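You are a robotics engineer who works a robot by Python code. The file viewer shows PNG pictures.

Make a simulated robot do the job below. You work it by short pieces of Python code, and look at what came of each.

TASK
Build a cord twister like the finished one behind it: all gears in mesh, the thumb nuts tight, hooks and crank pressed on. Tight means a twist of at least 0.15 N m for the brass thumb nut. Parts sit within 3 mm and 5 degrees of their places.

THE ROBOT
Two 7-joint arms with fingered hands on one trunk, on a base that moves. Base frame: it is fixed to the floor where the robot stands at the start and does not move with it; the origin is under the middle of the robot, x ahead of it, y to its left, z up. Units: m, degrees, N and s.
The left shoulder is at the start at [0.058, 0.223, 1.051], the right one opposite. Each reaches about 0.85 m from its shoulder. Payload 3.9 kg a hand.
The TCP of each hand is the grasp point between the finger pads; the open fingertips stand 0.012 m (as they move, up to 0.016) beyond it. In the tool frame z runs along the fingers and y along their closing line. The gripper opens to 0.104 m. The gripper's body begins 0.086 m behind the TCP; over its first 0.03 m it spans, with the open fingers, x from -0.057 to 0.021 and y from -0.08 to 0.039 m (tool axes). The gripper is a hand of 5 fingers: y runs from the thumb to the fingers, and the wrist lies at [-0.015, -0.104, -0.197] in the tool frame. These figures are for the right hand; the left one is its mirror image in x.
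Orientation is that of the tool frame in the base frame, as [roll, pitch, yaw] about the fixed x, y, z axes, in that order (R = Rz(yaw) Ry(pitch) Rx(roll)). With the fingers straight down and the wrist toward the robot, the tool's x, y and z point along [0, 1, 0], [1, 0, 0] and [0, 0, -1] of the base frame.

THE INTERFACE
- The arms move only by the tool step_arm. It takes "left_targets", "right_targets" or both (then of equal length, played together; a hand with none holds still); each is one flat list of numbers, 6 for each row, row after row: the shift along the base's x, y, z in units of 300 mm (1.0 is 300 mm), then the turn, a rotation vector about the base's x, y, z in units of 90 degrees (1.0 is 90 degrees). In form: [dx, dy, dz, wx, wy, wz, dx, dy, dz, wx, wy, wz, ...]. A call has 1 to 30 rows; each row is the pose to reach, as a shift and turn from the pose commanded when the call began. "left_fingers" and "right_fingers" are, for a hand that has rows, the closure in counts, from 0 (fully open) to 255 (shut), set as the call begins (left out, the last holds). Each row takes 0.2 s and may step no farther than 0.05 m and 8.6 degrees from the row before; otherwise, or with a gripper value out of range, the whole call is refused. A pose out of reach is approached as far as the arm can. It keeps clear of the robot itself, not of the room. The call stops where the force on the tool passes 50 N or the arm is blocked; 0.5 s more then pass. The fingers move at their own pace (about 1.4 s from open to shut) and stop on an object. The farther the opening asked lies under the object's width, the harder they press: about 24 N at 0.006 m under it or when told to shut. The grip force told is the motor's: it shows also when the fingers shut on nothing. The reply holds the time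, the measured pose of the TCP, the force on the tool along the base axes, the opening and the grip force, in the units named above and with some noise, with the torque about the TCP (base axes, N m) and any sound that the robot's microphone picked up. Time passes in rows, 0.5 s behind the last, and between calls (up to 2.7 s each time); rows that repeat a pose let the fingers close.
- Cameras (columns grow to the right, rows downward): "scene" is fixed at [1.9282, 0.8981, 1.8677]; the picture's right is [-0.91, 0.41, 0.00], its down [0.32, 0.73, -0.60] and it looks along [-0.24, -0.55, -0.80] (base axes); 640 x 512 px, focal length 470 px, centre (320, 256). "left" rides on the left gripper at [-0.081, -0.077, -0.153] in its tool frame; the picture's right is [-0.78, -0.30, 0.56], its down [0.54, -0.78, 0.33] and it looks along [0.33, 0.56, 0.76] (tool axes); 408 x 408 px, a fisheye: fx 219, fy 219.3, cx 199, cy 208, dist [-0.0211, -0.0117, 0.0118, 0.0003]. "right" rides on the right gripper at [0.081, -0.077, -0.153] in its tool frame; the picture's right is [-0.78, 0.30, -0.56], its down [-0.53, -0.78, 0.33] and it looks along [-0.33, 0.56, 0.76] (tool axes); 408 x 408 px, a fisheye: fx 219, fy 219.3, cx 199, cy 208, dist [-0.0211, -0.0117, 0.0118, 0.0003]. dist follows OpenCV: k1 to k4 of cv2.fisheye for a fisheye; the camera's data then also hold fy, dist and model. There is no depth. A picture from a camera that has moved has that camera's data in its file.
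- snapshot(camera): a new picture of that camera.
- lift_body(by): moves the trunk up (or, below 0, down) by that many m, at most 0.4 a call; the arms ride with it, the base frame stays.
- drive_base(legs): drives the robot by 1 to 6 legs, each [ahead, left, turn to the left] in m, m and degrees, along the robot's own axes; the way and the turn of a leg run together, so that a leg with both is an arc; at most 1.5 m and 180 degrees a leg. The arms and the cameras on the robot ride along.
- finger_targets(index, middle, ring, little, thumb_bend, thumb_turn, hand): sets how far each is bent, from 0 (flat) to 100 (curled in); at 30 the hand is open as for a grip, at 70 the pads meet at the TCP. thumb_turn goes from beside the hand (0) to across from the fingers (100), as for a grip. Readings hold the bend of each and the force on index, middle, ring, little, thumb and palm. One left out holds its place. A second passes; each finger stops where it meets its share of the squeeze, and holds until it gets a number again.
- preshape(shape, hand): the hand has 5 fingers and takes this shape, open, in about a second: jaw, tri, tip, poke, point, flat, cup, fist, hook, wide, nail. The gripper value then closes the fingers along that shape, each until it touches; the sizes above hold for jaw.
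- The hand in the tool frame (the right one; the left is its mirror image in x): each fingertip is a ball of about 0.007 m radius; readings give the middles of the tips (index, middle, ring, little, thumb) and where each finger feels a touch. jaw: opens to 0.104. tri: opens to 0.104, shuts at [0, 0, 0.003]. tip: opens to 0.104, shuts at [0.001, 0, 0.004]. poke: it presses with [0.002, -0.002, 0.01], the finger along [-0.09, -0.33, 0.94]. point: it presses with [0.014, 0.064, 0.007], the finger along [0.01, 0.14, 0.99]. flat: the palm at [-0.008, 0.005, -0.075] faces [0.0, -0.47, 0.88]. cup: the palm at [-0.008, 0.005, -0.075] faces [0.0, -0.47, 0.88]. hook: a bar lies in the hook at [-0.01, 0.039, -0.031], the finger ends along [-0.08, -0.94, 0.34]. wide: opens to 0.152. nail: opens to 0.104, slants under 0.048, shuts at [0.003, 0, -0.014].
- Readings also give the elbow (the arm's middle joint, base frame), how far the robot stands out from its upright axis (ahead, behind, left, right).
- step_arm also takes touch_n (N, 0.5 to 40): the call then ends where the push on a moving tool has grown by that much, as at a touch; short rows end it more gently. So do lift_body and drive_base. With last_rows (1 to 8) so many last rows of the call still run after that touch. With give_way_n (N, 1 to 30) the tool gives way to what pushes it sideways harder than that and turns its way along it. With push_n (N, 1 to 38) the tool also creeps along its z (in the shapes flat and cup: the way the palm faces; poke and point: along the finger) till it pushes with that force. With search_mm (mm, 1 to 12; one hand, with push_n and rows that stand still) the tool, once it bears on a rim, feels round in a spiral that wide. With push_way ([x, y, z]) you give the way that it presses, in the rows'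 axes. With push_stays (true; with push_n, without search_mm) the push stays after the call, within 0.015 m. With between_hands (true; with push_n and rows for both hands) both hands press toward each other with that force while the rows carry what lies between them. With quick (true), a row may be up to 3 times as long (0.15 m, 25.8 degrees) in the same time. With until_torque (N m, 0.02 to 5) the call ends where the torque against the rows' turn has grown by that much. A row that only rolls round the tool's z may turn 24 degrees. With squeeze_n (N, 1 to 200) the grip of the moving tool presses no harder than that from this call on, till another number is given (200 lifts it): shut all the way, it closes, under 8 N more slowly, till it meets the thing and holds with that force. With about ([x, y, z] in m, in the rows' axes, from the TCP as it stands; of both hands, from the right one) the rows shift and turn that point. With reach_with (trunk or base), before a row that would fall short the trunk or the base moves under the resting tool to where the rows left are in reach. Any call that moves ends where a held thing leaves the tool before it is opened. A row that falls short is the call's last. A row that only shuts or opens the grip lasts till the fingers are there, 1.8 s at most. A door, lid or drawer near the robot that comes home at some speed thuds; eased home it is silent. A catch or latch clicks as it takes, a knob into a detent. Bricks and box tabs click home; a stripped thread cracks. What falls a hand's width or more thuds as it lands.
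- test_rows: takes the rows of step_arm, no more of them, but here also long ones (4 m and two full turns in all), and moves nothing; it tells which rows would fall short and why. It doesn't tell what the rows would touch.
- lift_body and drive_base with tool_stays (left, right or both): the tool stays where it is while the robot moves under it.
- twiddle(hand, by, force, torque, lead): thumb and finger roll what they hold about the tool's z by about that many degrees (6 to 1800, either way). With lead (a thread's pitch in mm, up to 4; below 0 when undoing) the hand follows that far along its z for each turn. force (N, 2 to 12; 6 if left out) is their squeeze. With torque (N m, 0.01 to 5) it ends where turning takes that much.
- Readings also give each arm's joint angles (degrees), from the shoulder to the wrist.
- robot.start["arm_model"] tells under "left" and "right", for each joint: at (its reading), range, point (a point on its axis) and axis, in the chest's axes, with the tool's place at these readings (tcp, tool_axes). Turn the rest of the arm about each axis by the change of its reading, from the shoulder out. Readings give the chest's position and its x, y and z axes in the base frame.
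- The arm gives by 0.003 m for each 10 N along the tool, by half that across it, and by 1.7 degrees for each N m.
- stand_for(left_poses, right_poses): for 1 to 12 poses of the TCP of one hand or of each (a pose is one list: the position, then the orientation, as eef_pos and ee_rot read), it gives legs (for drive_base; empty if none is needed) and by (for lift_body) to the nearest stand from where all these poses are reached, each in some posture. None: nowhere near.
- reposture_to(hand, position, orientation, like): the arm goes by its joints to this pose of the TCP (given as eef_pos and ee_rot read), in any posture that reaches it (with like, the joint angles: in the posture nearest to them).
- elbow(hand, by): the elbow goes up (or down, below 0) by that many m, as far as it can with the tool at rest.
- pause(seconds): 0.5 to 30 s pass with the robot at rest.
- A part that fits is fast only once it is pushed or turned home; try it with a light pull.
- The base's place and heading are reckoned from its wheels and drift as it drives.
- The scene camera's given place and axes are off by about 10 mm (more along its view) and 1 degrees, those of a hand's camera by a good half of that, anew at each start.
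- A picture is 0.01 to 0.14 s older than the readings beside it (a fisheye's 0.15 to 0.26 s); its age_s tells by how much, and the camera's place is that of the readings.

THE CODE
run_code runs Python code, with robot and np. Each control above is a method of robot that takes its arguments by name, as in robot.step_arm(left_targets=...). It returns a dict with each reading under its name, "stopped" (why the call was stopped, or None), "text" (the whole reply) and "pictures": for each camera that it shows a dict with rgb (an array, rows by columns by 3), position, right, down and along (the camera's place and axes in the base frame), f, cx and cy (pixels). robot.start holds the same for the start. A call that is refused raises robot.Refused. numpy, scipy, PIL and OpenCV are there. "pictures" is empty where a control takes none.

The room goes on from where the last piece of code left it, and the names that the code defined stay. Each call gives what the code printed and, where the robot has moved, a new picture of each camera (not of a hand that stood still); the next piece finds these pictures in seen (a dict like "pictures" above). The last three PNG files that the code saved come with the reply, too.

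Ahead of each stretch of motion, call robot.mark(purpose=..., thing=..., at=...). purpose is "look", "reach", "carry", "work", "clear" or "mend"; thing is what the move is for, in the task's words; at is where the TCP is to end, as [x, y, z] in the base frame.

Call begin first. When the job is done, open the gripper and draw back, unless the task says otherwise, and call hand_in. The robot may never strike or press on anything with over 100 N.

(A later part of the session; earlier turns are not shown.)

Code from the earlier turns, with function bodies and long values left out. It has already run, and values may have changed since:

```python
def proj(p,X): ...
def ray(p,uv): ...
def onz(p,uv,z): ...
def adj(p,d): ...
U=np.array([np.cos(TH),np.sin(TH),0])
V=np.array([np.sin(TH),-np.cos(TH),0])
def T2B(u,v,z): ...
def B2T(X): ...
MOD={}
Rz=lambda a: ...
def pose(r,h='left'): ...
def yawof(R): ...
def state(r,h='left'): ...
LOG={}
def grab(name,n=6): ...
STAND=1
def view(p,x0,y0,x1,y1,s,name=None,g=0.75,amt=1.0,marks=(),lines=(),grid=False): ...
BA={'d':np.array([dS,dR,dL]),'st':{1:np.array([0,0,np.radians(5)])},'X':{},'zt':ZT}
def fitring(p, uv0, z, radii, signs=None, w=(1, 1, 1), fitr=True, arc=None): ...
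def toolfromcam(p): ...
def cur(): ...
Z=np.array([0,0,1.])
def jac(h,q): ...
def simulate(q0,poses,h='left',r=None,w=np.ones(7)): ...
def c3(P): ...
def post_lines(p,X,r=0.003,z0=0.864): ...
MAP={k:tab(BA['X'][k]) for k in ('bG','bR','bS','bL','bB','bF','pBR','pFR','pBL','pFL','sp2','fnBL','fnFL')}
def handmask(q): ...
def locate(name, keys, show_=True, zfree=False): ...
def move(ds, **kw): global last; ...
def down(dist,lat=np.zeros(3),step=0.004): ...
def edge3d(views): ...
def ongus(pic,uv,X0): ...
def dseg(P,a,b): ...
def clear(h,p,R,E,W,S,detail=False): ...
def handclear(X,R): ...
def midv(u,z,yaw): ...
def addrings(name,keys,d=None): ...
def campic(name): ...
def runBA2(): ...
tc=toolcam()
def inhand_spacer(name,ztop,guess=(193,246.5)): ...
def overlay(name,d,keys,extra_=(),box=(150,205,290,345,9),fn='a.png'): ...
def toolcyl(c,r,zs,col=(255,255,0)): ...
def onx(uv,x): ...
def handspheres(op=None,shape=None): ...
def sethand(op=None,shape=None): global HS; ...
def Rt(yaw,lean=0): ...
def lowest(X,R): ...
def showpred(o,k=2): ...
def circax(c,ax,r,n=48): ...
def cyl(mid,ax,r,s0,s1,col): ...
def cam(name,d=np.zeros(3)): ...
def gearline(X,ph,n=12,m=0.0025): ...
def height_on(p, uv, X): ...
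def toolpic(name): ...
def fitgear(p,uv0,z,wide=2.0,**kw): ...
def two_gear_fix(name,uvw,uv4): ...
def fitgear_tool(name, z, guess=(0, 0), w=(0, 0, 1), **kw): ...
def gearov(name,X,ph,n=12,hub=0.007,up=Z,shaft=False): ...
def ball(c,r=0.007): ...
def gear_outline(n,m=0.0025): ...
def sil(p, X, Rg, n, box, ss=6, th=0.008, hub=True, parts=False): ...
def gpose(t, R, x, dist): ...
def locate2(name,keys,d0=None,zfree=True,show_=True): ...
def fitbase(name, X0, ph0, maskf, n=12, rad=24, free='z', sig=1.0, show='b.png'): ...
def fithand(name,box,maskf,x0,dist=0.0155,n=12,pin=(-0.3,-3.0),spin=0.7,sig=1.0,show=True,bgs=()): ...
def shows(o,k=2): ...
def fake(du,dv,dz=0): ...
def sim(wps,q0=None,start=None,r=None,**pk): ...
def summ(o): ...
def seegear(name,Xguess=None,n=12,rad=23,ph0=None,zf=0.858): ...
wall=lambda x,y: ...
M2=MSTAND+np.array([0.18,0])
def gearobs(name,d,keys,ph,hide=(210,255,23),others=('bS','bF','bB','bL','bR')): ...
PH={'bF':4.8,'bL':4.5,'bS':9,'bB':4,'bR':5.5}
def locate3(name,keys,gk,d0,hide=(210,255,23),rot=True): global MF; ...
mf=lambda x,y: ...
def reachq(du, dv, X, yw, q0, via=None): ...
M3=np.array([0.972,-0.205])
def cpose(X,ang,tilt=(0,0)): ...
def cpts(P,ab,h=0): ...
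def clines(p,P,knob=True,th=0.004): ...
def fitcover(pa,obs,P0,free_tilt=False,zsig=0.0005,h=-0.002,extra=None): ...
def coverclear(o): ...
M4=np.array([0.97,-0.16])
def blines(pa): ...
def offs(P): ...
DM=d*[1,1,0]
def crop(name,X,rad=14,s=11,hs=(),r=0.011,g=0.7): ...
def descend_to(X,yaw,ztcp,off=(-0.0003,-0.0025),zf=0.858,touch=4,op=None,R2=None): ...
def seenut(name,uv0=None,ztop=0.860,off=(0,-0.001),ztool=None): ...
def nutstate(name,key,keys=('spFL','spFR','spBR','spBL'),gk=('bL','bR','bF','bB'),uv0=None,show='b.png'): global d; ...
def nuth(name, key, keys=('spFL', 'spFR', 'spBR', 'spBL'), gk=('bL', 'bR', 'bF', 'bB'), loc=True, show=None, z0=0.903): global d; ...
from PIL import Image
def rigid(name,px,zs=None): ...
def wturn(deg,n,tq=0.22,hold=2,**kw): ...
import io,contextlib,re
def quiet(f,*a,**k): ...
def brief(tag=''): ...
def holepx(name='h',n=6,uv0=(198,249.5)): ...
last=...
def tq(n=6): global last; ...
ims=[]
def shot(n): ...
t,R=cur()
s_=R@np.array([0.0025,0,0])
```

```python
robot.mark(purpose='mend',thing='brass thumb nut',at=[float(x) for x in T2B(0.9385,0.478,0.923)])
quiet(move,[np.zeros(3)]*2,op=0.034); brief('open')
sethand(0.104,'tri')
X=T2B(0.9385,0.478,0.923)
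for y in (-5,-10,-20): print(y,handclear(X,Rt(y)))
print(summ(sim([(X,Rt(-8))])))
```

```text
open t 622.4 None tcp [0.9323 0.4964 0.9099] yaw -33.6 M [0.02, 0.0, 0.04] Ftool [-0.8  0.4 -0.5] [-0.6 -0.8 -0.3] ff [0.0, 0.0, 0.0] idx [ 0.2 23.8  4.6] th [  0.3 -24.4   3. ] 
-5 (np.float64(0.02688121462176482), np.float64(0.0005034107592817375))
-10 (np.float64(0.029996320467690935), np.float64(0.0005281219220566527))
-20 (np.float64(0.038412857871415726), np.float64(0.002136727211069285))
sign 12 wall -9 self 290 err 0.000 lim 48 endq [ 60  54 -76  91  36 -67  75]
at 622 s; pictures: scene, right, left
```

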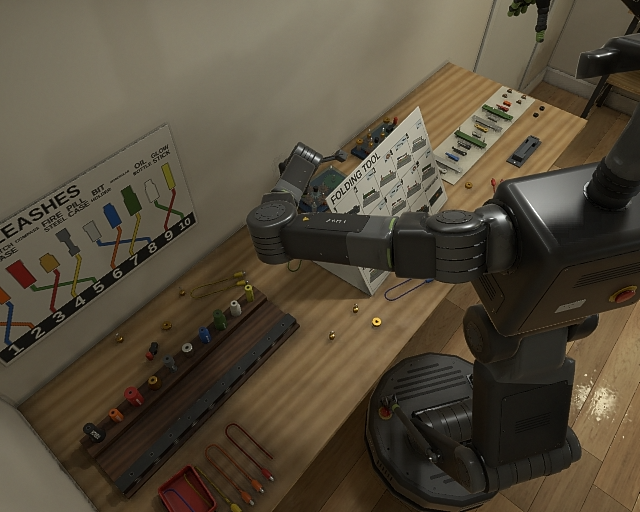

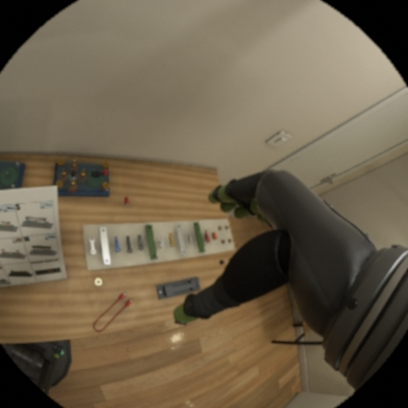

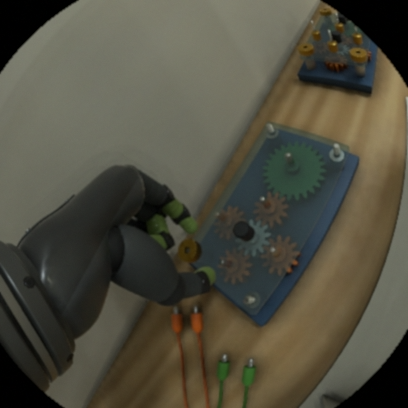

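```python
rows=[np.r_[-V*v_+Z*z_,0,0,a] for v_,z_,a in ((0.004,0.010,0),(0.009,0.016,5),(0.02,0.0195,12),(0.029,0.0195,19),(0.029,0.0195,19))]
move(rows)
last=robot.preshape(shape='tri',hand='left'); state(last); print(last['left_fingertips'])
```

```text
t 624.4 stopped None | tcp [0.9393 0.4751 0.9223] yaw -14.3 tilt 0.22 elbow [1.255 0.264 1.181] q [59.8, 55.7, -76.0, 92.5, 37.9, -62.4, 69.5] clear sign 15 wall 4 chest z 1.2794
   F(u,v,z) [-0.3 -0.   0.2] M [0.0, 0.01, 0.0] open 0.0358 grip 0.1 ff [0.0, 0.0, 0.0, 0.0, 0.1, 0.0] bend [56.0, 93.0, 95.0, 96.0, 56.0, 100.0]
    ["left joints allow a turn about the tool's z of: [120.0, -120.0]"]
   cam tcp [0.9408 0.4741 0.923 ] dz read 12.4
t 625.3 stopped None | tcp [0.9394 0.4748 0.9221] yaw -14.3 tilt 0.22 elbow [1.255 0.264 1.181] q [59.8, 55.7, -76.0, 92.5, 37.9, -62.4, 69.5] clear sign 15 wall 4 chest z 1.2794
   F(u,v,z) [ 0.7  0.7 -0.4] M [-0.04, -0.01, 0.01] open 0.0964 grip 0.1 ff [0.0, 0.0, 0.0, 0.1, 0.0, 0.0] bend [32.0, 35.0, 95.0, 96.0, 33.0, 97.0]
[[-0.0074, 0.0558, 0.0032], [0.0091, 0.0537, 0.0049], [0.0253, -0.007, -0.0551], [0.0369, -0.0076, -0.0626], [-0.0007, -0.0588, 0.0023]]
at 625 s; pictures: scene, left
```

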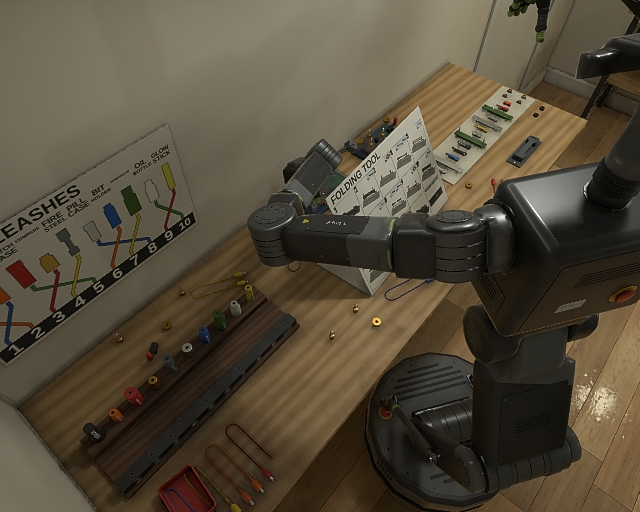

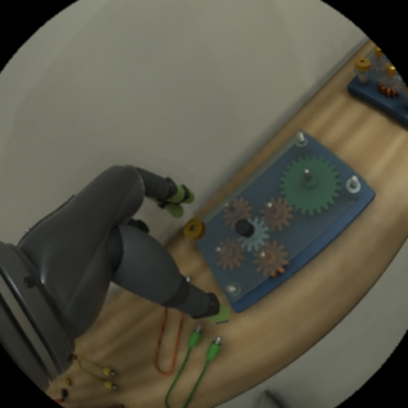

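```python
q=grab('t33',8); d=quiet(locate3,'t33',['spFL','spFR','spBR'],['bL','bR','bF','bB'],np.array(DM),hide=(200,250,14)); print(B2T(MF(MAP['pBL'])))
t,R=cur(); X=MF([*MAP['pBL'][:2],0.9015]); tg=X-R@np.array([0.0005,0.001,0.0])+Z*0.0045; dl=tg-t; lat=dl*[1,1,0]; print(dl*1e3)
robot.mark(purpose='reach',thing='brass thumb nut',at=[float(x) for x in tg-Z*0.003])
move([lat*a+Z*dl[2]*b for a,b in ((0.05,0),(0.25,0),(0.55,0),(0.85,0.1),(1,0.35),(1,0.75),(1,1),(1,1))],op=0.031,squeeze_n=200)
sethand(0.031,'tri'); print(last['left_fingertips'])
print(holepx('t34',8,(200,251))); d=np.array(DM); print(quiet(nuth,'t34','BL',show='a.png'))
```

```text
[0.9407 0.508  0.8821]
[ 11.0538 -31.0592 -32.2259]
t 627.5 stopped None | tcp [0.9366 0.5085 0.901 ] yaw -14.2 tilt 0.63 elbow [1.238 0.271 1.176] q [60.6, 51.9, -77.7, 81.2, 39.9, -55.6, 65.4] clear sign 23 wall -30 chest z 1.2776
   F(u,v,z) [ 1.  -2.4 18.4] M [0.25, 0.09, 0.07] open 0.0279 grip 0.0 ff [0.0, 5.3, 0.1, 0.0, 22.2, 0.0] bend [56.0, 59.0, 96.0, 97.0, 60.0, 100.0]
    ["left joints allow a turn about the tool's z of: [90.0, -100.0]", 'left_touch: [-, [0.0094, 0.0564, -0.0337], -, -, [-0.003, -0.0178, 0.0081]]']
   cam tcp [0.9369 0.5078 0.9006] dz read -21.1
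[[-0.0082, 0.0245, 0.0052], [0.0088, 0.0216, 0.0041], [0.0247, -0.0071, -0.0555], [0.0359, -0.008, -0.0632], [-0.0002, -0.0172, 0.001]]
[194.2404 249.0477]
(np.float64(0.9131025771184514), array([-0.0009, -0.0037, -0.0082]))
at 627 s; pictures: scene, left, a.png
```

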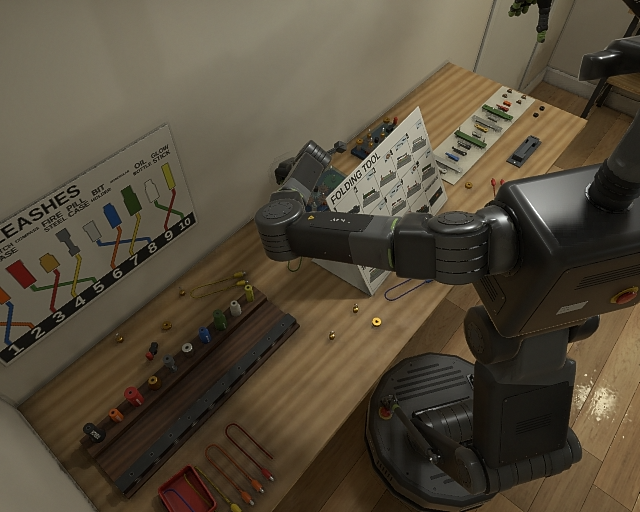

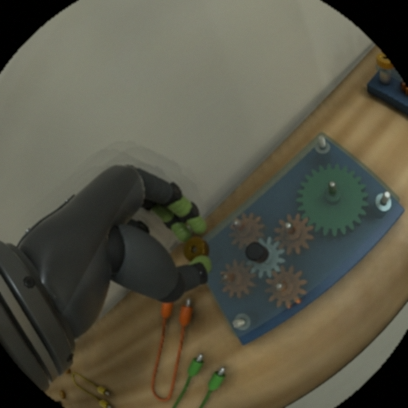

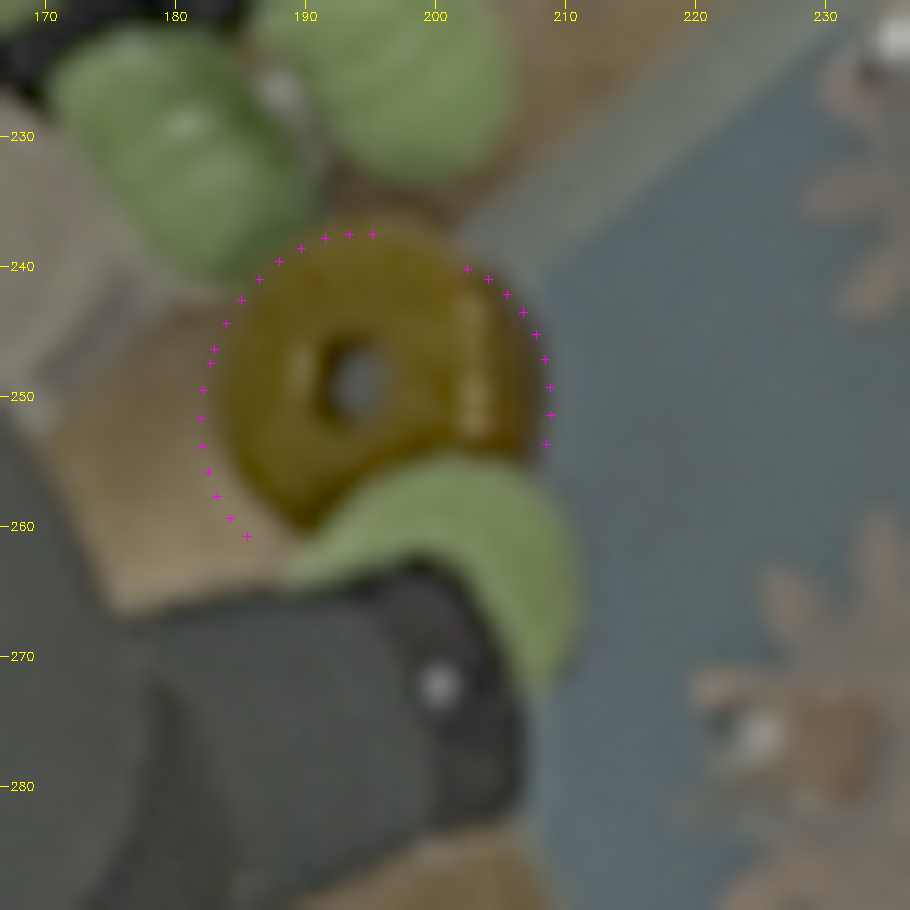

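```python
robot.mark(purpose='mend',thing='brass thumb nut',at=[float(x) for x in T2B(0.9368,0.503,0.905)])
s_=Z*0.0155-V*0.0045-U*0.002
move([Z*0.008-V*0.002,s_,s_,s_]); print(last['left_fingertips'])
def loc(name,keys=('spFL','spFR','spBR'),gk=('bL','bR','bF','bB'),d0=None,hide=(200,250,14),tol=0.0045):
    global d
    d0=np.array(DM if d0 is None else d0)*[1,1,0]
    buf=io.StringIO()
    with contextlib.redirect_stdout(buf): d=locate3(name,list(keys),list(gk),d0,hide=hide)
    print(buf.getvalue().strip().split('\n')[-1]); ok=np.abs(d-d0).max()<tol
    if not ok: print('FIT DOUBTFUL')
    return ok
print(holepx('t35',8,(199,251))); DM=U*-0.008+V*0.003; loc('t35'); print(quiet(nuth,'t35','BL',loc=False,show='a.png'))
```

```text
t 628.7 stopped None | tcp [0.9361 0.5042 0.9064] yaw -14.3 tilt 0.14 elbow [1.241 0.27  1.178] q [60.7, 52.7, -77.4, 83.6, 39.6, -57.5, 65.9] clear sign 22 wall -2 chest z 1.2774
   F(u,v,z) [ 0.3  0.1 -0.3] M [-0.02, 0.0, 0.01] open 0.0328 grip 0.2 ff [0.0, 0.1, 0.0, 0.0, 0.0, 0.0] bend [57.0, 59.0, 95.0, 96.0, 57.0, 100.0]
    ["left joints allow a turn about the tool's z of: [100.0, -100.0]", 'left_mean force: [-0.02, -0.11, 0.1]']
   cam tcp [0.9377 0.5023 0.9044] dz read 5.4
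[[-0.0095, 0.0228, 0.0052], [0.0091, 0.0215, 0.0047], [0.0249, -0.0083, -0.0563], [0.0364, -0.0083, -0.0618], [-0.0007, -0.0245, 0.0031]]
[195.7035 245.9187]
map shift [-2.99  1.29 -3.86] rot 0.66 {'bL': [-2.09, 5.67], 'bR': [-2.49, -0.33], 'bF': [0.3, 0.16], 'bB': [1.48, -2.0], 'spFL': [0.04, -0.06], 'spFR': [-0.02, 0.12]}
(np.float64(0.9125961858985484), array([-0.0005,  0.0009, -0.0043]))
at 629 s; pictures: scene, left, a.png
```

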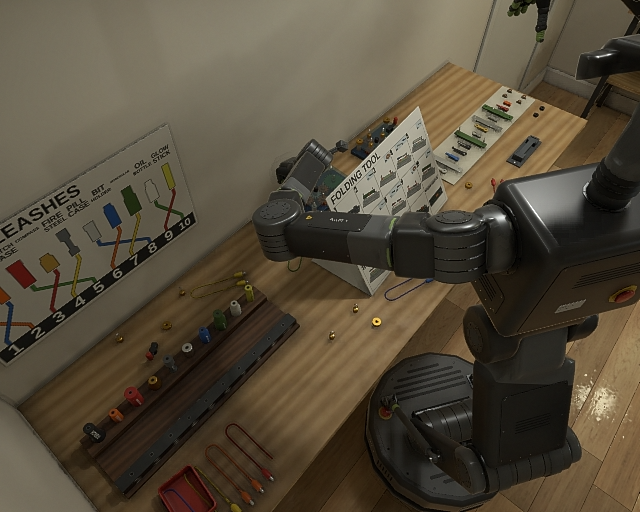

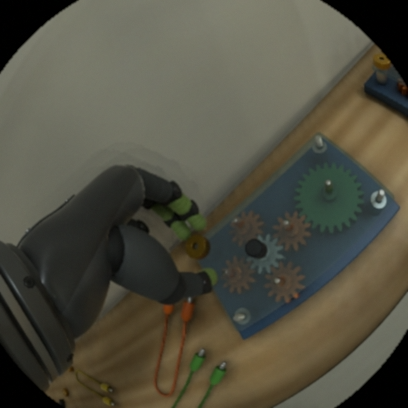

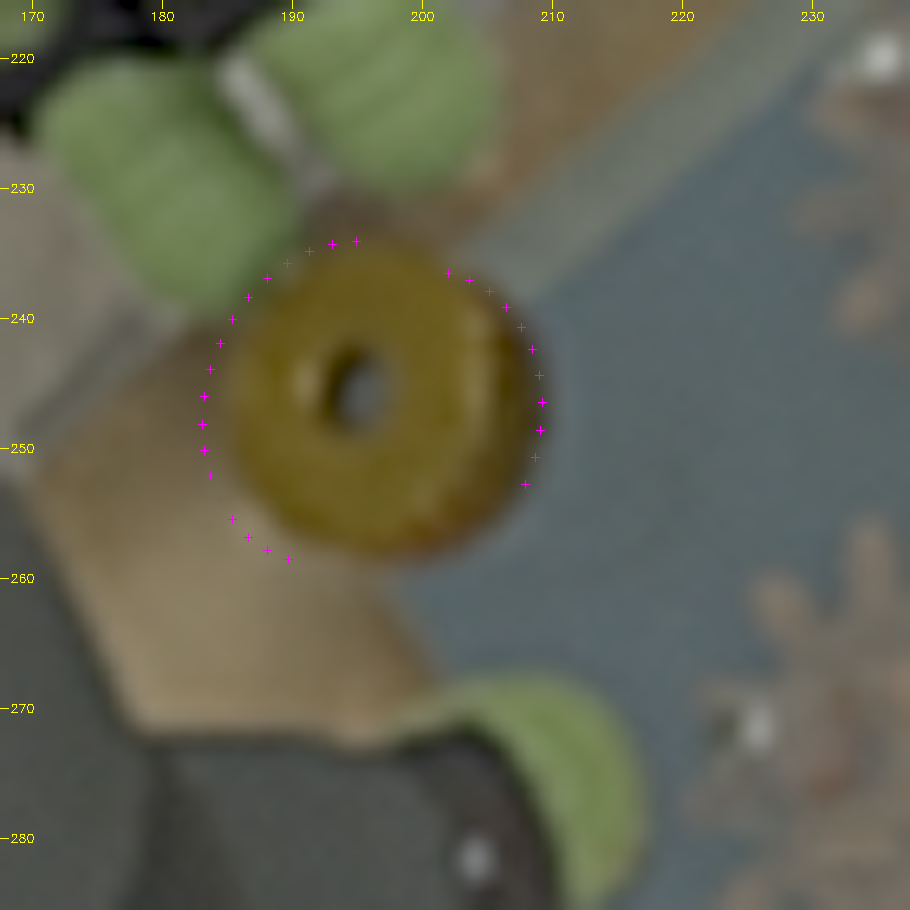

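```python
q=LOG['t35']; pa=adj(q,BA['d'][2]); d0=np.array(DM)
mk=[proj(pa,T2B(*MAP[k])+d0) for k in MAP if k[0] in 'bp' or k[:2]=='sp']
view(q,150,120,408,380,4,'a.png',g=0.7,amt=1.0,marks=mk,grid=True)
print(PH)
```

```text
{'bF': np.float64(-6.825005365569404), 'bL': np.float64(34.005072098456196), 'bS': np.float64(5.265181041552534), 'bB': np.float64(-4.385192334105153), 'bR': np.float64(-30.62445284662173)}
at 629 s; pictures: a.png
```

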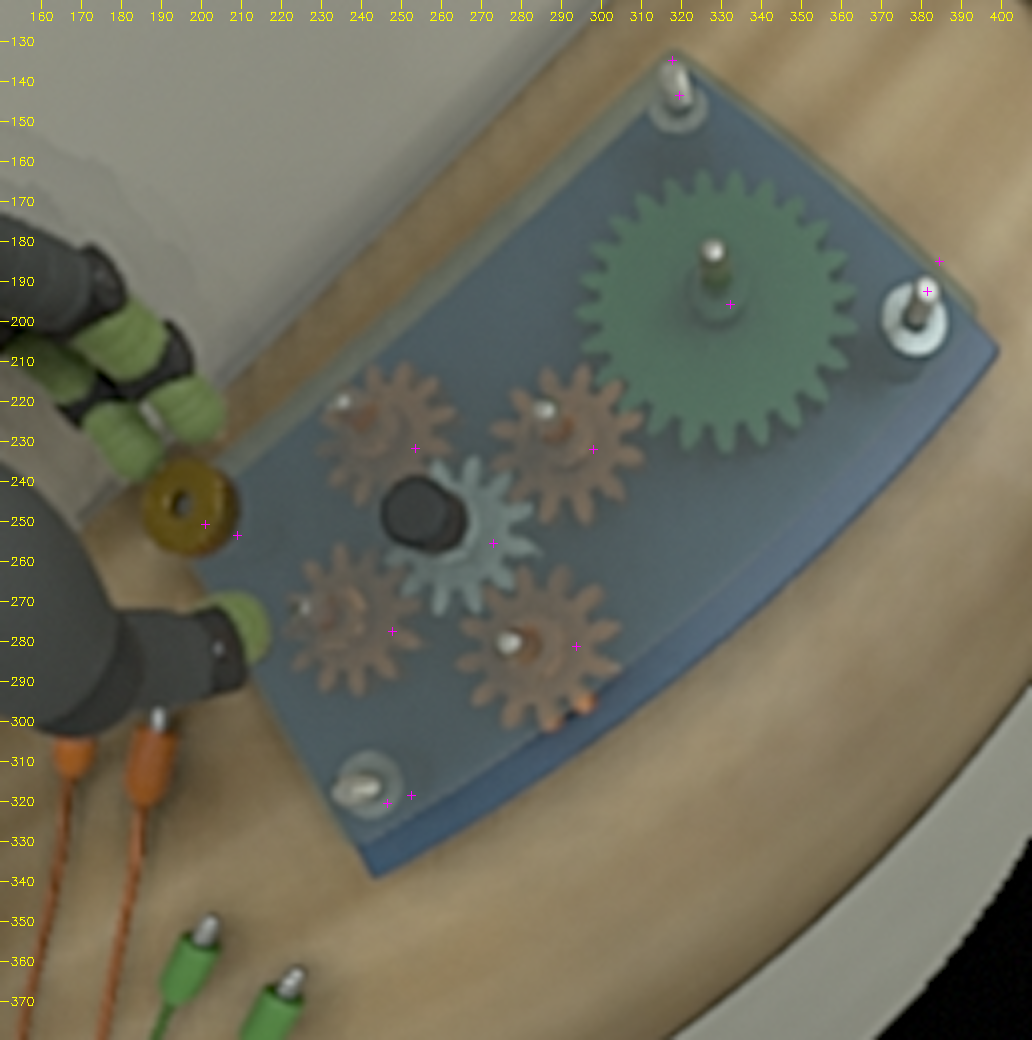

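```python
x=rigid('t35',{'spBR':(319.3,145.8),'spFR':(378.5,199.3),'spFL':(241.8,316)})
pa=adj(LOG['t35'],BA['d'][2]); print('green plug tips',[B2T(onz(pa,np.array(p_),0.855)) for p_ in ((201.5,351),(223,364),(189.5,299.5))])
print('nut',B2T(onz(pa,np.array([195.3,245.7]),0.9015)))
for n in ('t31','t23','t17','t11','t8','t7'):
    q=LOG[n]; pa=adj(q,BA['d'][2]); px={}
    for k in ('spBR','spFR','spFL'):
        best=None
        for dd in (DM,U*-0.003+V*0.005,DM+V*0.003,DM-V*0.003):
            uv,_,rr=fitring(pa,proj(pa,T2B(*MAP[k])+dd),0.884,[0.007],[-1])
            if best is None or abs(rr[0]-0.0072)<best[0]: best=(abs(rr[0]-0.0072),uv)
        px[k]=best[1]
    print(n,end=': '); buf=io.StringIO()
    with contextlib.redirect_stdout(buf): rigid(n,px)
    print(buf.getvalue().strip().split('\n')[-1])
```

```text
spBR [319.  145.8] [7.3] [0.7958 0.4978 0.884 ]
spFR [378.4 199. ] [7.3] [0.8011 0.4258 0.884 ]
spFL [241.7 315.8] [7.2] [0.9449 0.4367 0.884 ]
t35 shift [-3.7  5.9  0.2] rot -3.38 [ 0.1 -0.  -0.1  0.   0.   0.   0. ]
green plug tips [array([1.0171, 0.4336, 0.855 ]), array([1.003 , 0.4092, 0.855 ]), array([0.9969, 0.4901, 0.855 ])]
nut [0.9377 0.5065 0.9015]
t31: t31 shift [-7.1  3.4 -0.8] rot -1.37 [-0.3 -0.3  0.1  0.3  0.1 -0.1 -0.1]
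t23: t23 shift [-7.3  3.  -0.7] rot -1.43 [-0.1 -0.1  0.1  0.1  0.  -0.  -0.1]
t17: t17 shift [-5.3  3.4  2.2] rot -1.17 [ 0.9  0.7 -0.5 -0.9 -0.4  0.3  0.3]
t11: t11 shift [-4.2  1.6  5.2] rot -1.69 [-0.8 -0.3  0.6  0.7  0.2 -0.3  0.8]
t8: t8 shift [-7.   2.6  1.9] rot -0.23 [ 0.8 -0.3 -0.9  0.   0.1  0.3  0.3]
t7: t7 shift [-6.5  1.   0.9] rot -0.51 [-0.  -0.5 -0.2  0.4  0.2  0.   0.1]
at 629 s; pictures: none, as the robot has not moved
```

```python
PK=[k for k in MAP if k[0] in 'bp' or k in ('spBL','spBR','spFL','spFR')]
def remap(Fn):
    for k in PK:
        z_=MAP[k][2]; P_=Fn(MAP[k])-DM*[1,1,0]; o_=T2B(0,0,0); MAP[k]=np.array([(P_-o_)@U,(P_-o_)@V,z_])
C0=T2B(*MAP['bR']); remap(lambda P:C0+Rz(x[3])@(T2B(*P)-C0)+x[:3])
print({k:np.round(MAP[k],4).tolist() for k in PK})
def rephase(name,dd,hide=(200,250,14)):
    pa=adj(LOG[name],BA['d'][2]); XG={k:T2B(*MAP[k][:2],0.876)+dd for k in ('bS','bF','bB','bL','bR')}; CG={k:proj(pa,v_) for k,v_ in XG.items()}
    for k in ('bF','bB','bL','bR'):
        def mk(x,y):
            m=np.hypot(x-hide[0],y-hide[1])>hide[2]
            for j in XG:
                if j!=k: m&=np.hypot(x-CG[j][0],y-CG[j][1])>(19 if j=='bS' else 21)
            return m
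        X,p_=fitbase(name,XG[k],[0,7.5,15,22.5],mk,rad=23,free='xy',show=None); PH[k]=p_
rephase('t35',DM); print(PH)
loc('t35'); t,R=toolfromcam(LOG['t35']); print(np.round(R.T@(MF([*MAP['pBL'][:2],0.9015])-t)*1e3,1))
```

```text
{'bG': [0.8327, 0.4608, 0.8652], 'bR': [0.8781, 0.4641, 0.8652], 'bS': [0.9083, 0.4664, 0.8652], 'bL': [0.9387, 0.4687, 0.8652], 'bB': [0.906, 0.4968, 0.8652], 'bF': [0.9107, 0.4361, 0.8652], 'pBR': [0.8039, 0.4946, 0.8975], 'pFR': [0.8092, 0.4228, 0.8975], 'pBL': [0.9475, 0.5054, 0.8975], 'pFL': [0.9528, 0.4336, 0.8975], 'spBL': [0.9475, 0.5054, 0.884], 'spBR': [0.8039, 0.4946, 0.884], 'spFR': [0.8092, 0.4228, 0.884], 'spFL': [0.9528, 0.4336, 0.884]}
fit xy [-0.55 -0.38  0.97] cost 49.9
fit xy [-0.31 -1.36  1.2 ] cost 34.0
fit xy [-0.92 -0.83  1.27] cost 41.4
fit xy [-0.4  -0.64 32.48] cost 36.3
{'bF': np.float64(0.9666619364202839), 'bL': np.float64(1.270590002625888), 'bS': np.float64(5.265181041552534), 'bB': np.float64(1.200471133410725), 'bR': np.float64(32.482706818060734)}
map shift [-8.37  2.81 -1.22] rot 0.21 {'bL': [-0.15, 0.21], 'bR': [-0.1, 0.01], 'bF': [0.13, 0.09], 'bB': [-0.13, -0.33], 'spFL': [1.24, -0.1], 'spFR': [-0.19, 0.39], 'spBR': [0.14, -0.6]}
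[2.9 5.1 4.1]
at 629 s; pictures: none, as the robot has not moved
```

```python
def nuttool(h,z):
    r_=ray(tc,np.array(h,float)); r_=r_[1] if isinstance(r_,tuple) else r_; p_=np.array(tc['position']); return p_+r_*(z-p_[2])/r_[2]
print(nuttool((197.3,249.3),0.0012)*1e3,nuttool((195.5,245.8),0.0036)*1e3)
t,R=cur(); nt=nuttool((195.5,245.8),0.0036); s_=R@(nt-np.array([0.0003,0.001,0.0014]))
robot.mark(purpose='reach',thing='brass thumb nut',at=[float(x) for x in t+s_])
move([s_*0.6,s_,s_,s_],op=0.027); h=holepx('t36',8,(197,248)); print(h,nuttool(h,0.0012)*1e3,last['left_fingertips'])
loc('t36'); t,R=toolfromcam(LOG['t36']); print(np.round(R.T@(MF([*MAP['pBL'][:2],0.9015])-t)*1e3,1))
```

```text
[-0.6387 -0.8366  1.2   ] [1.2659 4.2087 3.6   ]
t 630.0 stopped None | tcp [0.9363 0.5081 0.9052] yaw -14.3 tilt 0.14 elbow [1.237 0.273 1.177] q [60.7, 52.4, -77.4, 82.7, 39.7, -57.0, 65.5] clear sign 24 wall -6 chest z 1.2774
   F(u,v,z) [ 0.1 -0.6 -0.1] M [0.05, -0.03, -0.02] open 0.0231 grip 0.1 ff [0.1, 0.1, 0.0, 0.1, 0.0, 0.0] bend [59.0, 59.0, 95.0, 96.0, 61.0, 100.0]
    ["left joints allow a turn about the tool's z of: [100.0, -100.0]", 'left_mean force: [-0.14, 0.13, -0.01]']
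   cam tcp [0.9368 0.5054 0.9023] dz read -1.2
[195.7379 248.6519] [0.6029 0.4556 1.2   ] [[-0.0098, 0.0203, 0.0036], [0.0092, 0.0208, 0.0034], [0.0249, -0.0071, -0.0546], [0.0364, -0.0083, -0.0618], [0.0008, -0.0224, 0.0045]]
map shift [-8.6   2.41 -1.36] rot -0.01 {'bL': [-0.1, 0.17], 'bR': [-0.1, 0.15], 'bF': [0.19, 0.07], 'bB': [-0.2, -0.41], 'spFL': [1.27, -0.26], 'spFR': [-0.02, 0.45], 'spBR': [-0.01, -1.18]}
[2.6 1.9 2.1]
at 630 s; pictures: scene, left
```

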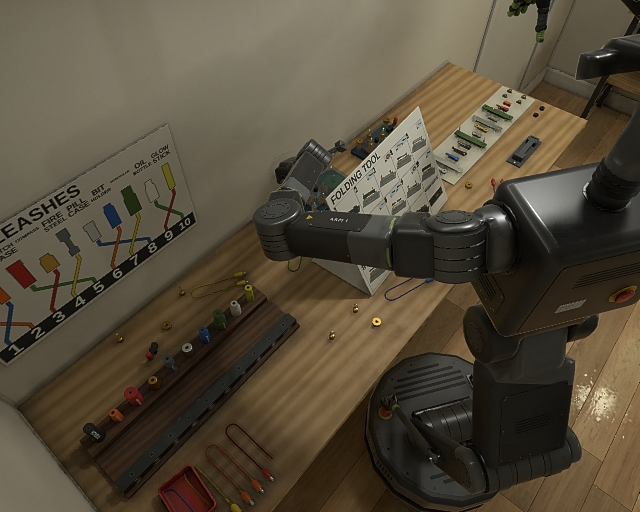

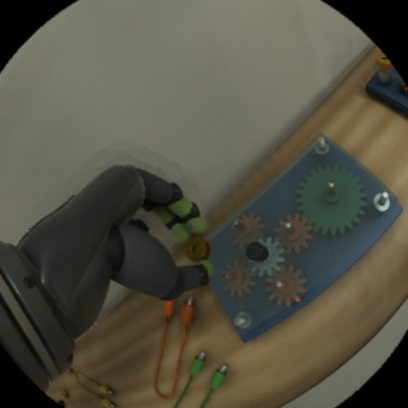

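```python
t,R=cur(); s_=R@np.array([0.0007,0.0,0.0007])
robot.mark(purpose='work',thing='brass thumb nut',at=[float(x) for x in t+s_])
def brief(tag=''):
    p,R=pose(last); F=np.array(last['left_wrist_force'],float); Fm=last.get('left_mean force'); tp=np.array(last['left_fingertips'])*1e3
    tch=[l for l in last['text'].split('\n') if l.startswith('left_touch')]
    print(tag,'t',last['t'],last['stopped'],'tcp',B2T(p),'yaw %.1f'%yawof(R),'M',last['left_moment'],'Ftool',np.round(R.T@F,1),'' if Fm is None else np.round(R.T@np.array(Fm),1),'ff',[last['left_finger forces'][i] for i in (0,1,4)],'idx',tp[0],'mid',tp[1],'th',tp[4],tch[0][11:] if tch else '')
    return last['left_moment'][2],R.T@F,tp
quiet(move,[s_]*4,left_fingers=255,squeeze_n=200); brief('grip'); h=holepx('t37',8,(197,248)); print(h,nuttool(h,0.0012)*1e3)
view(LOG['t37'],165,215,245,295,11,'a.png',g=0.6,amt=1.5,grid=True)
```

```text
grip t 631.8 None tcp [0.9364 0.5059 0.9028] yaw -14.3 M [0.01, 0.02, 0.03] Ftool [-3.4 -1.5  0.5] [-2.4 -0.6 -0.3] ff [8.7, 14.2, 20.6] idx [-8.7  9.2  2.9] mid [ 9.2 14.1  3.8] th [ -1.1 -12.2   2.9]  [[-0.0053, 0.0083, 0.0031], [0.0075, 0.0111, 0.0041], -, -, [0.0, -0.0088, 0.0027]]
[193.9434 248.7153] [2.2929 1.2829 1.2   ]
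at 632 s; pictures: scene, left, a.png
```

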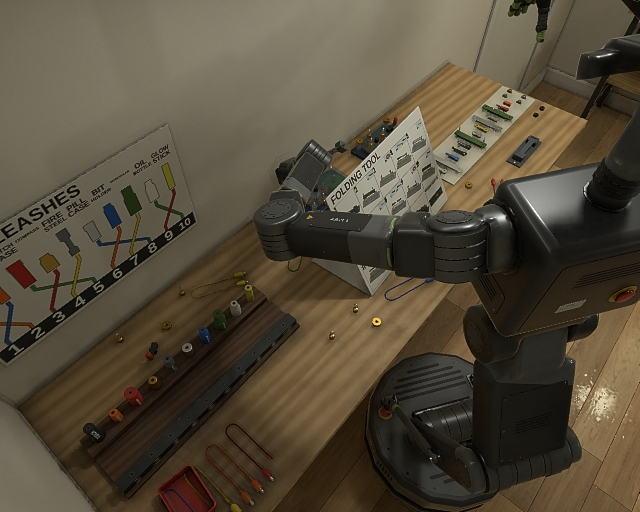

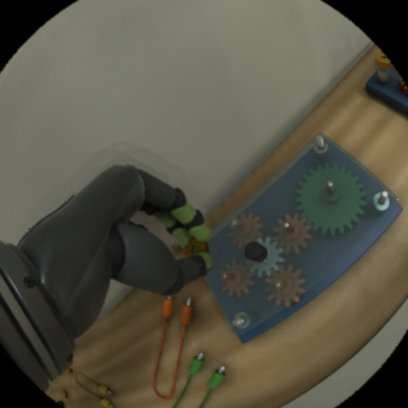

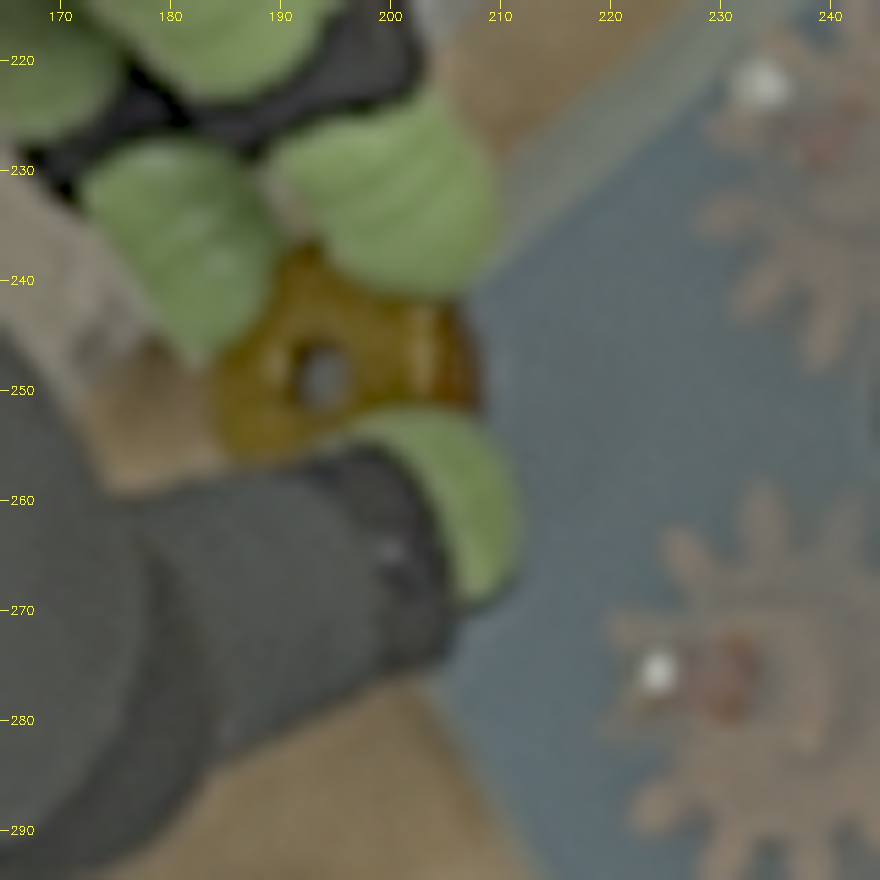

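```python
for i in range(4):
    quiet(move,[np.r_[0,0,0,0,0,-a] for a in (3,6)]); mz,F,tp=brief(i); h=holepx('t38',3,(194,249)); nt=nuttool(h,0.0012)*1e3; print(np.round(nt,1))
    if mz>=0.22 or abs(nt[0])>4.3 or abs(F[0])>6: break
tq(3)
view(LOG['t38'],165,215,245,295,11,'a.png',g=0.6,amt=1.5,grid=True)
```

```text
0 t 632.7 None tcp [0.9374 0.5074 0.9019] yaw -20.4 M [0.0, -0.01, 0.06] Ftool [-2.8 -0.4  0.5]  ff [12.6, 19.7, 23.3] idx [-10.1   9.3   3.9] mid [ 6.9 13.8  3.8] th [ -2.3 -11.9   2.7]  [[-0.0056, 0.009, 0.0032], [0.0051, 0.0112, 0.004], -, -, [-0.0008, -0.0074, 0.0032]]
[1.4 1.4 1.2]
1 t 633.5 None tcp [0.9373 0.5068 0.9019] yaw -26.2 M [-0.03, -0.01, 0.05] Ftool [-2.3 -2.2 -0.1]  ff [7.8, 15.3, 21.8] idx [-9.5 10.4  2.9] mid [ 9.  13.9  4.1] th [ -4.4 -12.6   2.5]  [[-0.0061, 0.0079, 0.0032], [0.0061, 0.0095, 0.004], -, -, [-0.0008, -0.0072, 0.002]]
[0.7 1.1 1.2]
2 t 634.3 None tcp [0.9372 0.5061 0.9034] yaw -32.1 M [0.0, -0.05, 0.08] Ftool [-3.6 -3.   0.4]  ff [8.6, 16.3, 22.7] idx [-9.5 10.4  2.9] mid [ 9.9 13.2  4.4] th [ -3.9 -11.    2.5]  [[-0.0052, 0.0071, 0.003], [0.0069, 0.0101, 0.0047], -, -, [-0.0019, -0.0077, 0.0015]]
[ 1.3 -0.1  1.2]
3 t 634.9 None tcp [0.937  0.5065 0.9034] yaw -37.7 M [-0.05, -0.04, 0.19] Ftool [-3.  -2.6 -0.3]  ff [9.3, 22.0, 26.5] idx [-7.8  9.4  2.5] mid [ 8.5 14.4  4.4] th [ -2.8 -12.4   2.1]  [[-0.0044, 0.0065, 0.0028], [0.0059, 0.0105, 0.0045], -, -, [-0.0015, -0.0097, 0.0036]]
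[ 0.5 -5.7  1.2]
Mz [0.26 0.22 0.22] mean 0.233 F [-3.4 -2.9 -0. ] ff [ 7.9 22.8 27.7]
at 636 s; pictures: scene, left, a.png
```

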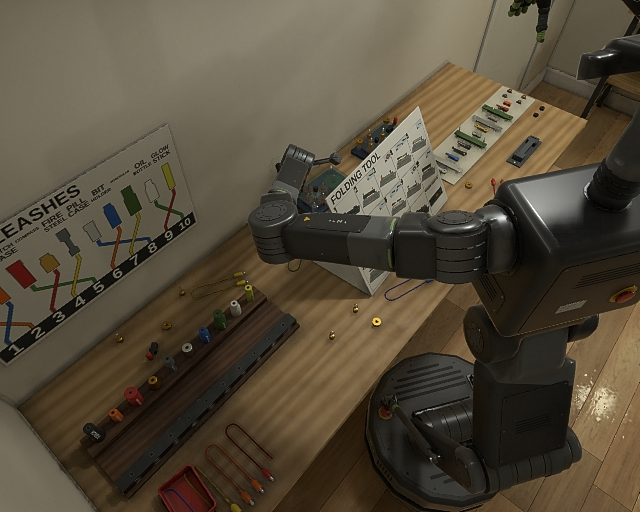

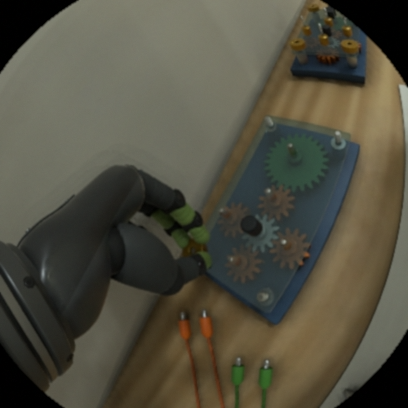

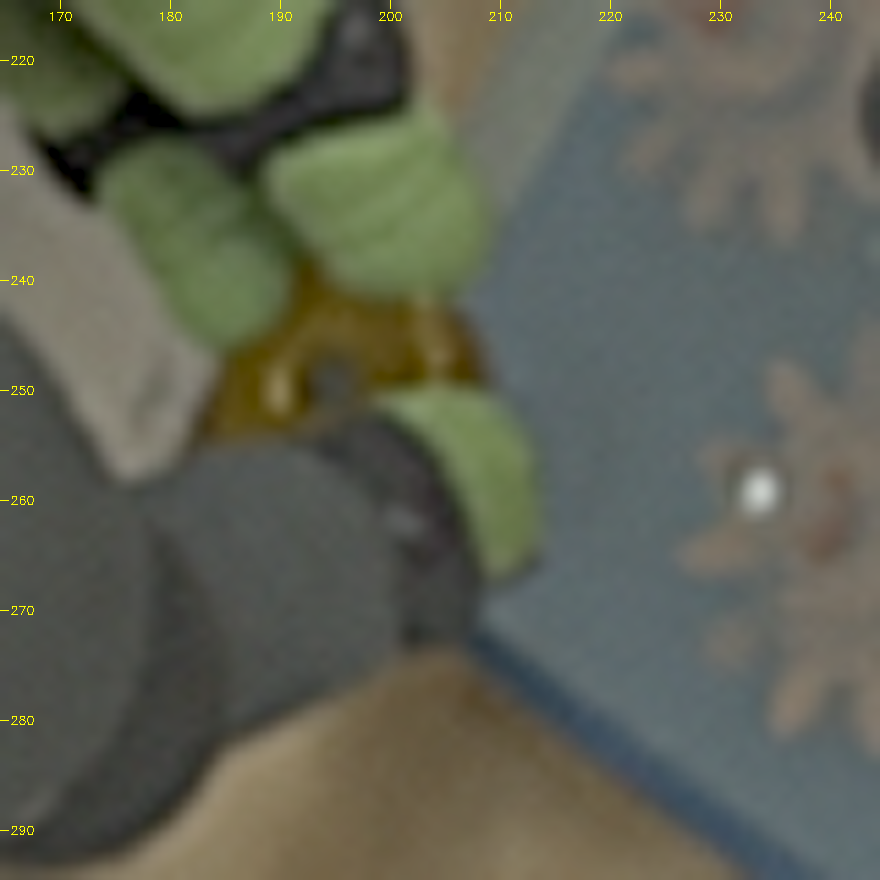

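```python
t,R=cur(); robot.mark(purpose='clear',thing='brass thumb nut',at=[float(x) for x in t+Z*0.03])
quiet(move,[np.zeros(3)]*2,op=0.028); brief('open')
q=grab('t39',8); loc('t39')
print(M2,M3,M4,STAND)
```

```text
open t 639.4 None tcp [0.9356 0.5063 0.9084] yaw -38.2 M [-0.02, -0.02, 0.02] Ftool [ 0.1 -0.8  0.4] [-2.4 -0.9 -0.4] ff [0.1, 0.0, 0.0] idx [-8.  19.4  2.8] mid [ 8.  21.4  3.6] th [  0.2 -22.2   2.5] 
map shift [-8.11  3.06 -0.03] rot 0.11 {'bL': [0.13, 0.01], 'bR': [-0.07, 0.21], 'bF': [-0.28, 0.23], 'bB': [-0.6, -0.06], 'spFL': [0.99, -0.42], 'spFR': [0.12, 0.06], 'spBR': [-0.0, -0.3]}
[ 1.0677 -0.1272] [ 0.972 -0.205] [ 0.97 -0.16] 10
at 639 s; pictures: scene, left
```

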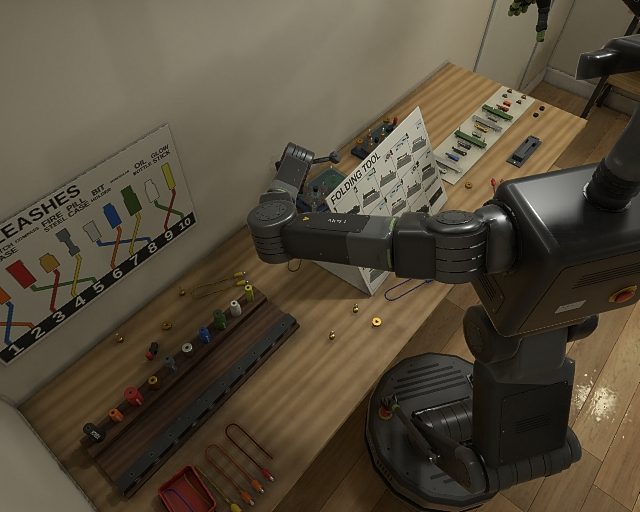

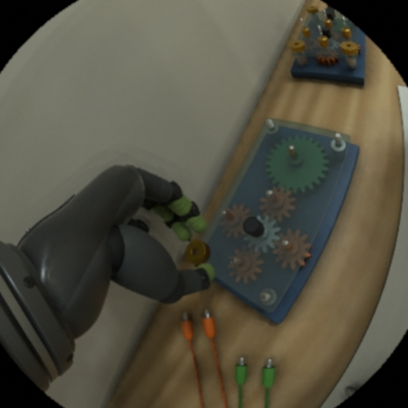

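```python
sethand(0.03,'tri'); t,R=cur(); q0=last['left_joint angles']
N4=np.array([1.46,0.47]); BRp=B2T(MF(MAP['pBR'])); print(BRp)
out=[(T2B(0.945,0.495,0.94),Rt(-40)),(T2B(1.10,0.47,0.97),Rt(-60)),(T2B(1.25,0.46,0.97),Rt(-50))]
o=sim(out); print(summ(o)); qa=o[-1][0]; s0=out[-1]
for du,dv in ((0,0),(0.03,0.02),(0.05,0.04),(0.08,0.04),(0.1,0.04)):
    r_=fake(du,dv); oa=simulate(qa,[(s0[0]+(du*U+dv*V)*(1-a),s0[1]) for a in np.linspace(0,1,6)],r=r_)
    for yp in (-20,0,20):
        w1=[(T2B(1.46,0.47,0.95),Rt(yp)),(T2B(1.46,0.47,0.862),Rt(yp))]
        o1=sim(w1,q0=oa[-1][0],start=s0,r=r_)
        w2=[(T2B(1.46,0.47,0.95),Rt(yp)),(T2B(1.12,0.48,0.96),Rt(-45)),(T2B(0.9,0.49,0.945),Rt(-20)),(T2B(BRp[0],BRp[1],0.93),Rt(-5)),(T2B(BRp[0],BRp[1],0.903),Rt(-5)),(T2B(BRp[0],BRp[1],0.903),Rt(-35))]
        o2=sim(w2,q0=o1[-1][0],start=w1[-1],r=r_)
        print(du,dv,yp,'|',summ(o1),'|',summ(o2))
```

```text
[0.7958 0.4978 0.8975]
sign 48 wall 3 self 310 err 0.000 lim 38 endq [ 56  98 -82  87 126 -34 -48]
0 0 -20 | sign 176 wall 33 self 357 err 0.354 lim 0 endq [  79   89 -140   48  164  -32  -88] | sign 9 wall 5 self 252 err 0.047 lim 0 endq [ 73  34 -93  63  55 -43  47]
0 0 0 | sign 171 wall 34 self 354 err 0.000 lim 0 endq [  70   94 -125   64  164   -9  -48] | sign -42 wall 5 self 226 err 0.000 lim 17 endq [ 57  31 -61  63  41 -54  34]
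0 0 20 | sign 166 wall 35 self 351 err 0.000 lim 38 endq [ 26  94 -82  71  55 -12  80] | sign -46 wall 5 self 218 err 0.000 lim 40 endq [ 55  29 -55  63  38 -56  31]
0.03 0.02 -20 | sign 176 wall 33 self 353 err 0.000 lim 0 endq [  97   99 -145   65  164  -21  -71] | sign -21 wall 5 self 232 err 0.000 lim 10 endq [ 65  29 -77  63  45 -51  44]
0.03 0.02 0 | sign 171 wall 34 self 350 err 0.000 lim 39 endq [  51   97 -106   75  124   -2   -7] | sign -49 wall 5 self 194 err 0.000 lim 36 endq [ 51  23 -47  63  30 -60  30]
0.03 0.02 20 | sign 166 wall 35 self 350 err 0.000 lim 39 endq [  48   97 -101   81   38  -19   94] | sign -36 wall 5 self 225 err 0.000 lim 40 endq [ 61  28 -70  63  42 -53  41]
0.05 0.04 -20 | sign 176 wall 33 self 335 err 0.000 lim 8 endq [  88  102 -135   74  156  -15  -64] | sign -54 wall 5 self 204 err 0.000 lim 14 endq [ 56  24 -59  64  33 -59  39]
0.05 0.04 0 | sign 171 wall 34 self 332 err 0.000 lim 31 endq [  64  100 -116   83   45   -6   68] | sign -47 wall 5 self 211 err 0.000 lim 37 endq [ 58  25 -64  64  36 -57  42]
0.05 0.04 20 | sign 166 wall 35 self 329 err 0.000 lim 36 endq [  59   99 -111   88   31  -24   99] | sign -19 wall 5 self 226 err 0.000 lim 36 endq [ 65  27 -77  64  43 -53  48]
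0.08 0.04 -20 | sign 176 wall 33 self 320 err 0.000 lim 18 endq [  82  101 -129   79  146  -11  -52] | sign -44 wall 5 self 201 err 0.000 lim 25 endq [ 60  19 -63  57  35 -57  40]
0.08 0.04 0 | sign 171 wall 34 self 318 err 0.000 lim 30 endq [  67  100 -117   87   36  -12   77] | sign -23 wall 5 self 213 err 0.000 lim 37 endq [ 65  21 -75  57  42 -53  45]
0.08 0.04 20 | sign 166 wall 35 self 315 err 0.000 lim 38 endq [  59   98 -108   92   30  -29  102] | sign -15 wall 5 self 217 err 0.000 lim 35 endq [ 67  21 -80  57  45 -51  47]
0.1 0.04 -20 | sign 176 wall 33 self 312 err 0.000 lim 23 endq [  76  100 -124   83  137   -8  -41] | sign -34 wall 5 self 198 err 0.000 lim 32 endq [ 63  16 -66  51  37 -54  40]
0.1 0.04 0 | sign 171 wall 34 self 310 err 0.000 lim 32 endq [  66   99 -115   90   31  -15   83] | sign -17 wall 5 self 207 err 0.000 lim 33 endq [ 67  17 -77  51  44 -51  45]
0.1 0.04 20 | sign 166 wall 35 self 308 err 0.000 lim 36 endq [  57   97 -105   94   29  -32  103] | sign -13 wall 5 self 209 err 0.000 lim 33 endq [ 68  17 -80  51  45 -51  46]
at 639 s; pictures: none, as the robot has not moved
```

```python
def swivel(q,X,R,by,r=None):
    # posture at the same pose with the elbow raised by `by` (null-space steps)
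    r=r or last; q=np.array(q,float); z0=simulate(q,[(X,R)],r=r)[-1][1][2]; best=simulate(q,[(X,R)],r=r)[-1]
    for it in range(200):
        cand=[simulate(best[0]+np.array([0,0,s,0,0,0,0.]),[(X,R)],r=r)[-1] for s in (-3,3)]
        c=max(cand,key=lambda c:np.sign(by)*c[1][2])
        if np.sign(by)*(c[1][2]-best[1][2])<2e-5: break
        best=c
        if np.sign(by)*(best[1][2]-z0)>=abs(by): break
    return best
for du,dv in ((0,0),(0.05,0.04),(0.0,0.04)):
    r_=fake(du,dv)
    for yw in (-10,-25,-40):
        X=T2B(BRp[0],BRp[1],0.903); o=sim([(T2B(0.93,0.5,0.93),Rt(-30)),(X,Rt(yw))],r=r_); b=o[-1]
        s='%.2f %.2f yaw %d: '%(du,dv,yw)
        for by in (0.001,0.03,0.06,0.09):
            c=swivel(b[0],X,Rt(yw),by,r_); s+=' | ez %.3f sign %.0f q %s'%(c[1][2],c[2][0]*1e3,np.round(c[0]).astype(int))
        print(s)
print(MOD['left']['rng'].T)
```

```text
0.00 0.00 yaw -10:  | ez 1.162 sign -14 q [ 66  28 -79  62  37 -63  71] | ez 1.189 sign 9 q [ 73  28 -93  62  44 -59  76] | ez 1.221 sign 23 q [  80   27 -108   62   52  -54   82] | ez 1.250 sign 30 q [  87   24 -122   62   60  -48   87]
0.00 0.00 yaw -25:  | ez 1.166 sign -9 q [ 66  32 -80  64  43 -54  55] | ez 1.194 sign 15 q [ 73  32 -94  64  49 -49  61] | ez 1.223 sign 31 q [  80   31 -108   64   55  -44   66] | ez 1.253 sign 40 q [  87   28 -123   64   62  -38   72]
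0.00 0.00 yaw -40:  | ez 1.171 sign -3 q [ 67  34 -81  62  55 -45  34] | ez 1.199 sign 21 q [ 74  34 -95  62  61 -40  39] | ez 1.230 sign 41 q [  82   33 -111   62   68  -33   44] | ez 1.259 sign 51 q [  88   29 -126   62   75  -26   49]
0.05 0.04 yaw -10:  | ez 1.155 sign -13 q [ 66  21 -79  61  33 -68  75] | ez 1.183 sign 12 q [ 72  22 -92  61  41 -64  81] | ez 1.214 sign 33 q [  79   20 -106   61   50  -59   86] | ez 1.244 sign 38 q [  86   18 -120   61   59  -53   91]
0.05 0.04 yaw -25:  | ez 1.159 sign 0 q [ 66  25 -80  64  39 -58  61] | ez 1.188 sign 23 q [ 73  26 -93  64  45 -54  67] | ez 1.217 sign 43 q [  80   25 -106   64   52  -49   73] | ez 1.246 sign 49 q [  86   22 -119   64   58  -44   78]
0.05 0.04 yaw -40:  | ez 1.164 sign 12 q [ 67  28 -81  64  48 -49  43] | ez 1.193 sign 33 q [ 74  28 -95  64  54 -44  48] | ez 1.222 sign 53 q [  80   27 -108   64   60  -38   54] | ez 1.254 sign 62 q [  87   24 -123   64   67  -32   60]
0.00 0.04 yaw -10:  | ez 1.153 sign -9 q [ 64  30 -79  73  33 -69  77] | ez 1.180 sign 15 q [ 70  31 -90  73  39 -66  82] | ez 1.211 sign 37 q [  77   30 -103   73   45  -61   88] | ez 1.241 sign 40 q [  84   28 -115   73   51  -56   93]
0.00 0.04 yaw -25:  | ez 1.159 sign 5 q [ 64  34 -80  74  38 -59  63] | ez 1.186 sign 26 q [ 71  35 -91  74  42 -55  68] | ez 1.217 sign 47 q [  79   34 -104   74   47  -50   74] | ez 1.248 sign 53 q [  86   32 -117   74   52  -45   80]
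0.00 0.04 yaw -40:  | ez 1.166 sign 17 q [ 65  37 -81  74  47 -49  44] | ez 1.193 sign 35 q [ 72  37 -93  74  51 -44  49] | ez 1.223 sign 57 q [  80   36 -106   74   55  -39   56] | ez 1.253 sign 63 q [  87   34 -120   74   59  -33   62]
[[ -66.  -23. -147.    2. -164. -115. -172.]
 [ 170.  147.  147.  144.  164.  115.  172.]]
at 639 s; pictures: none, as the robot has not moved
```

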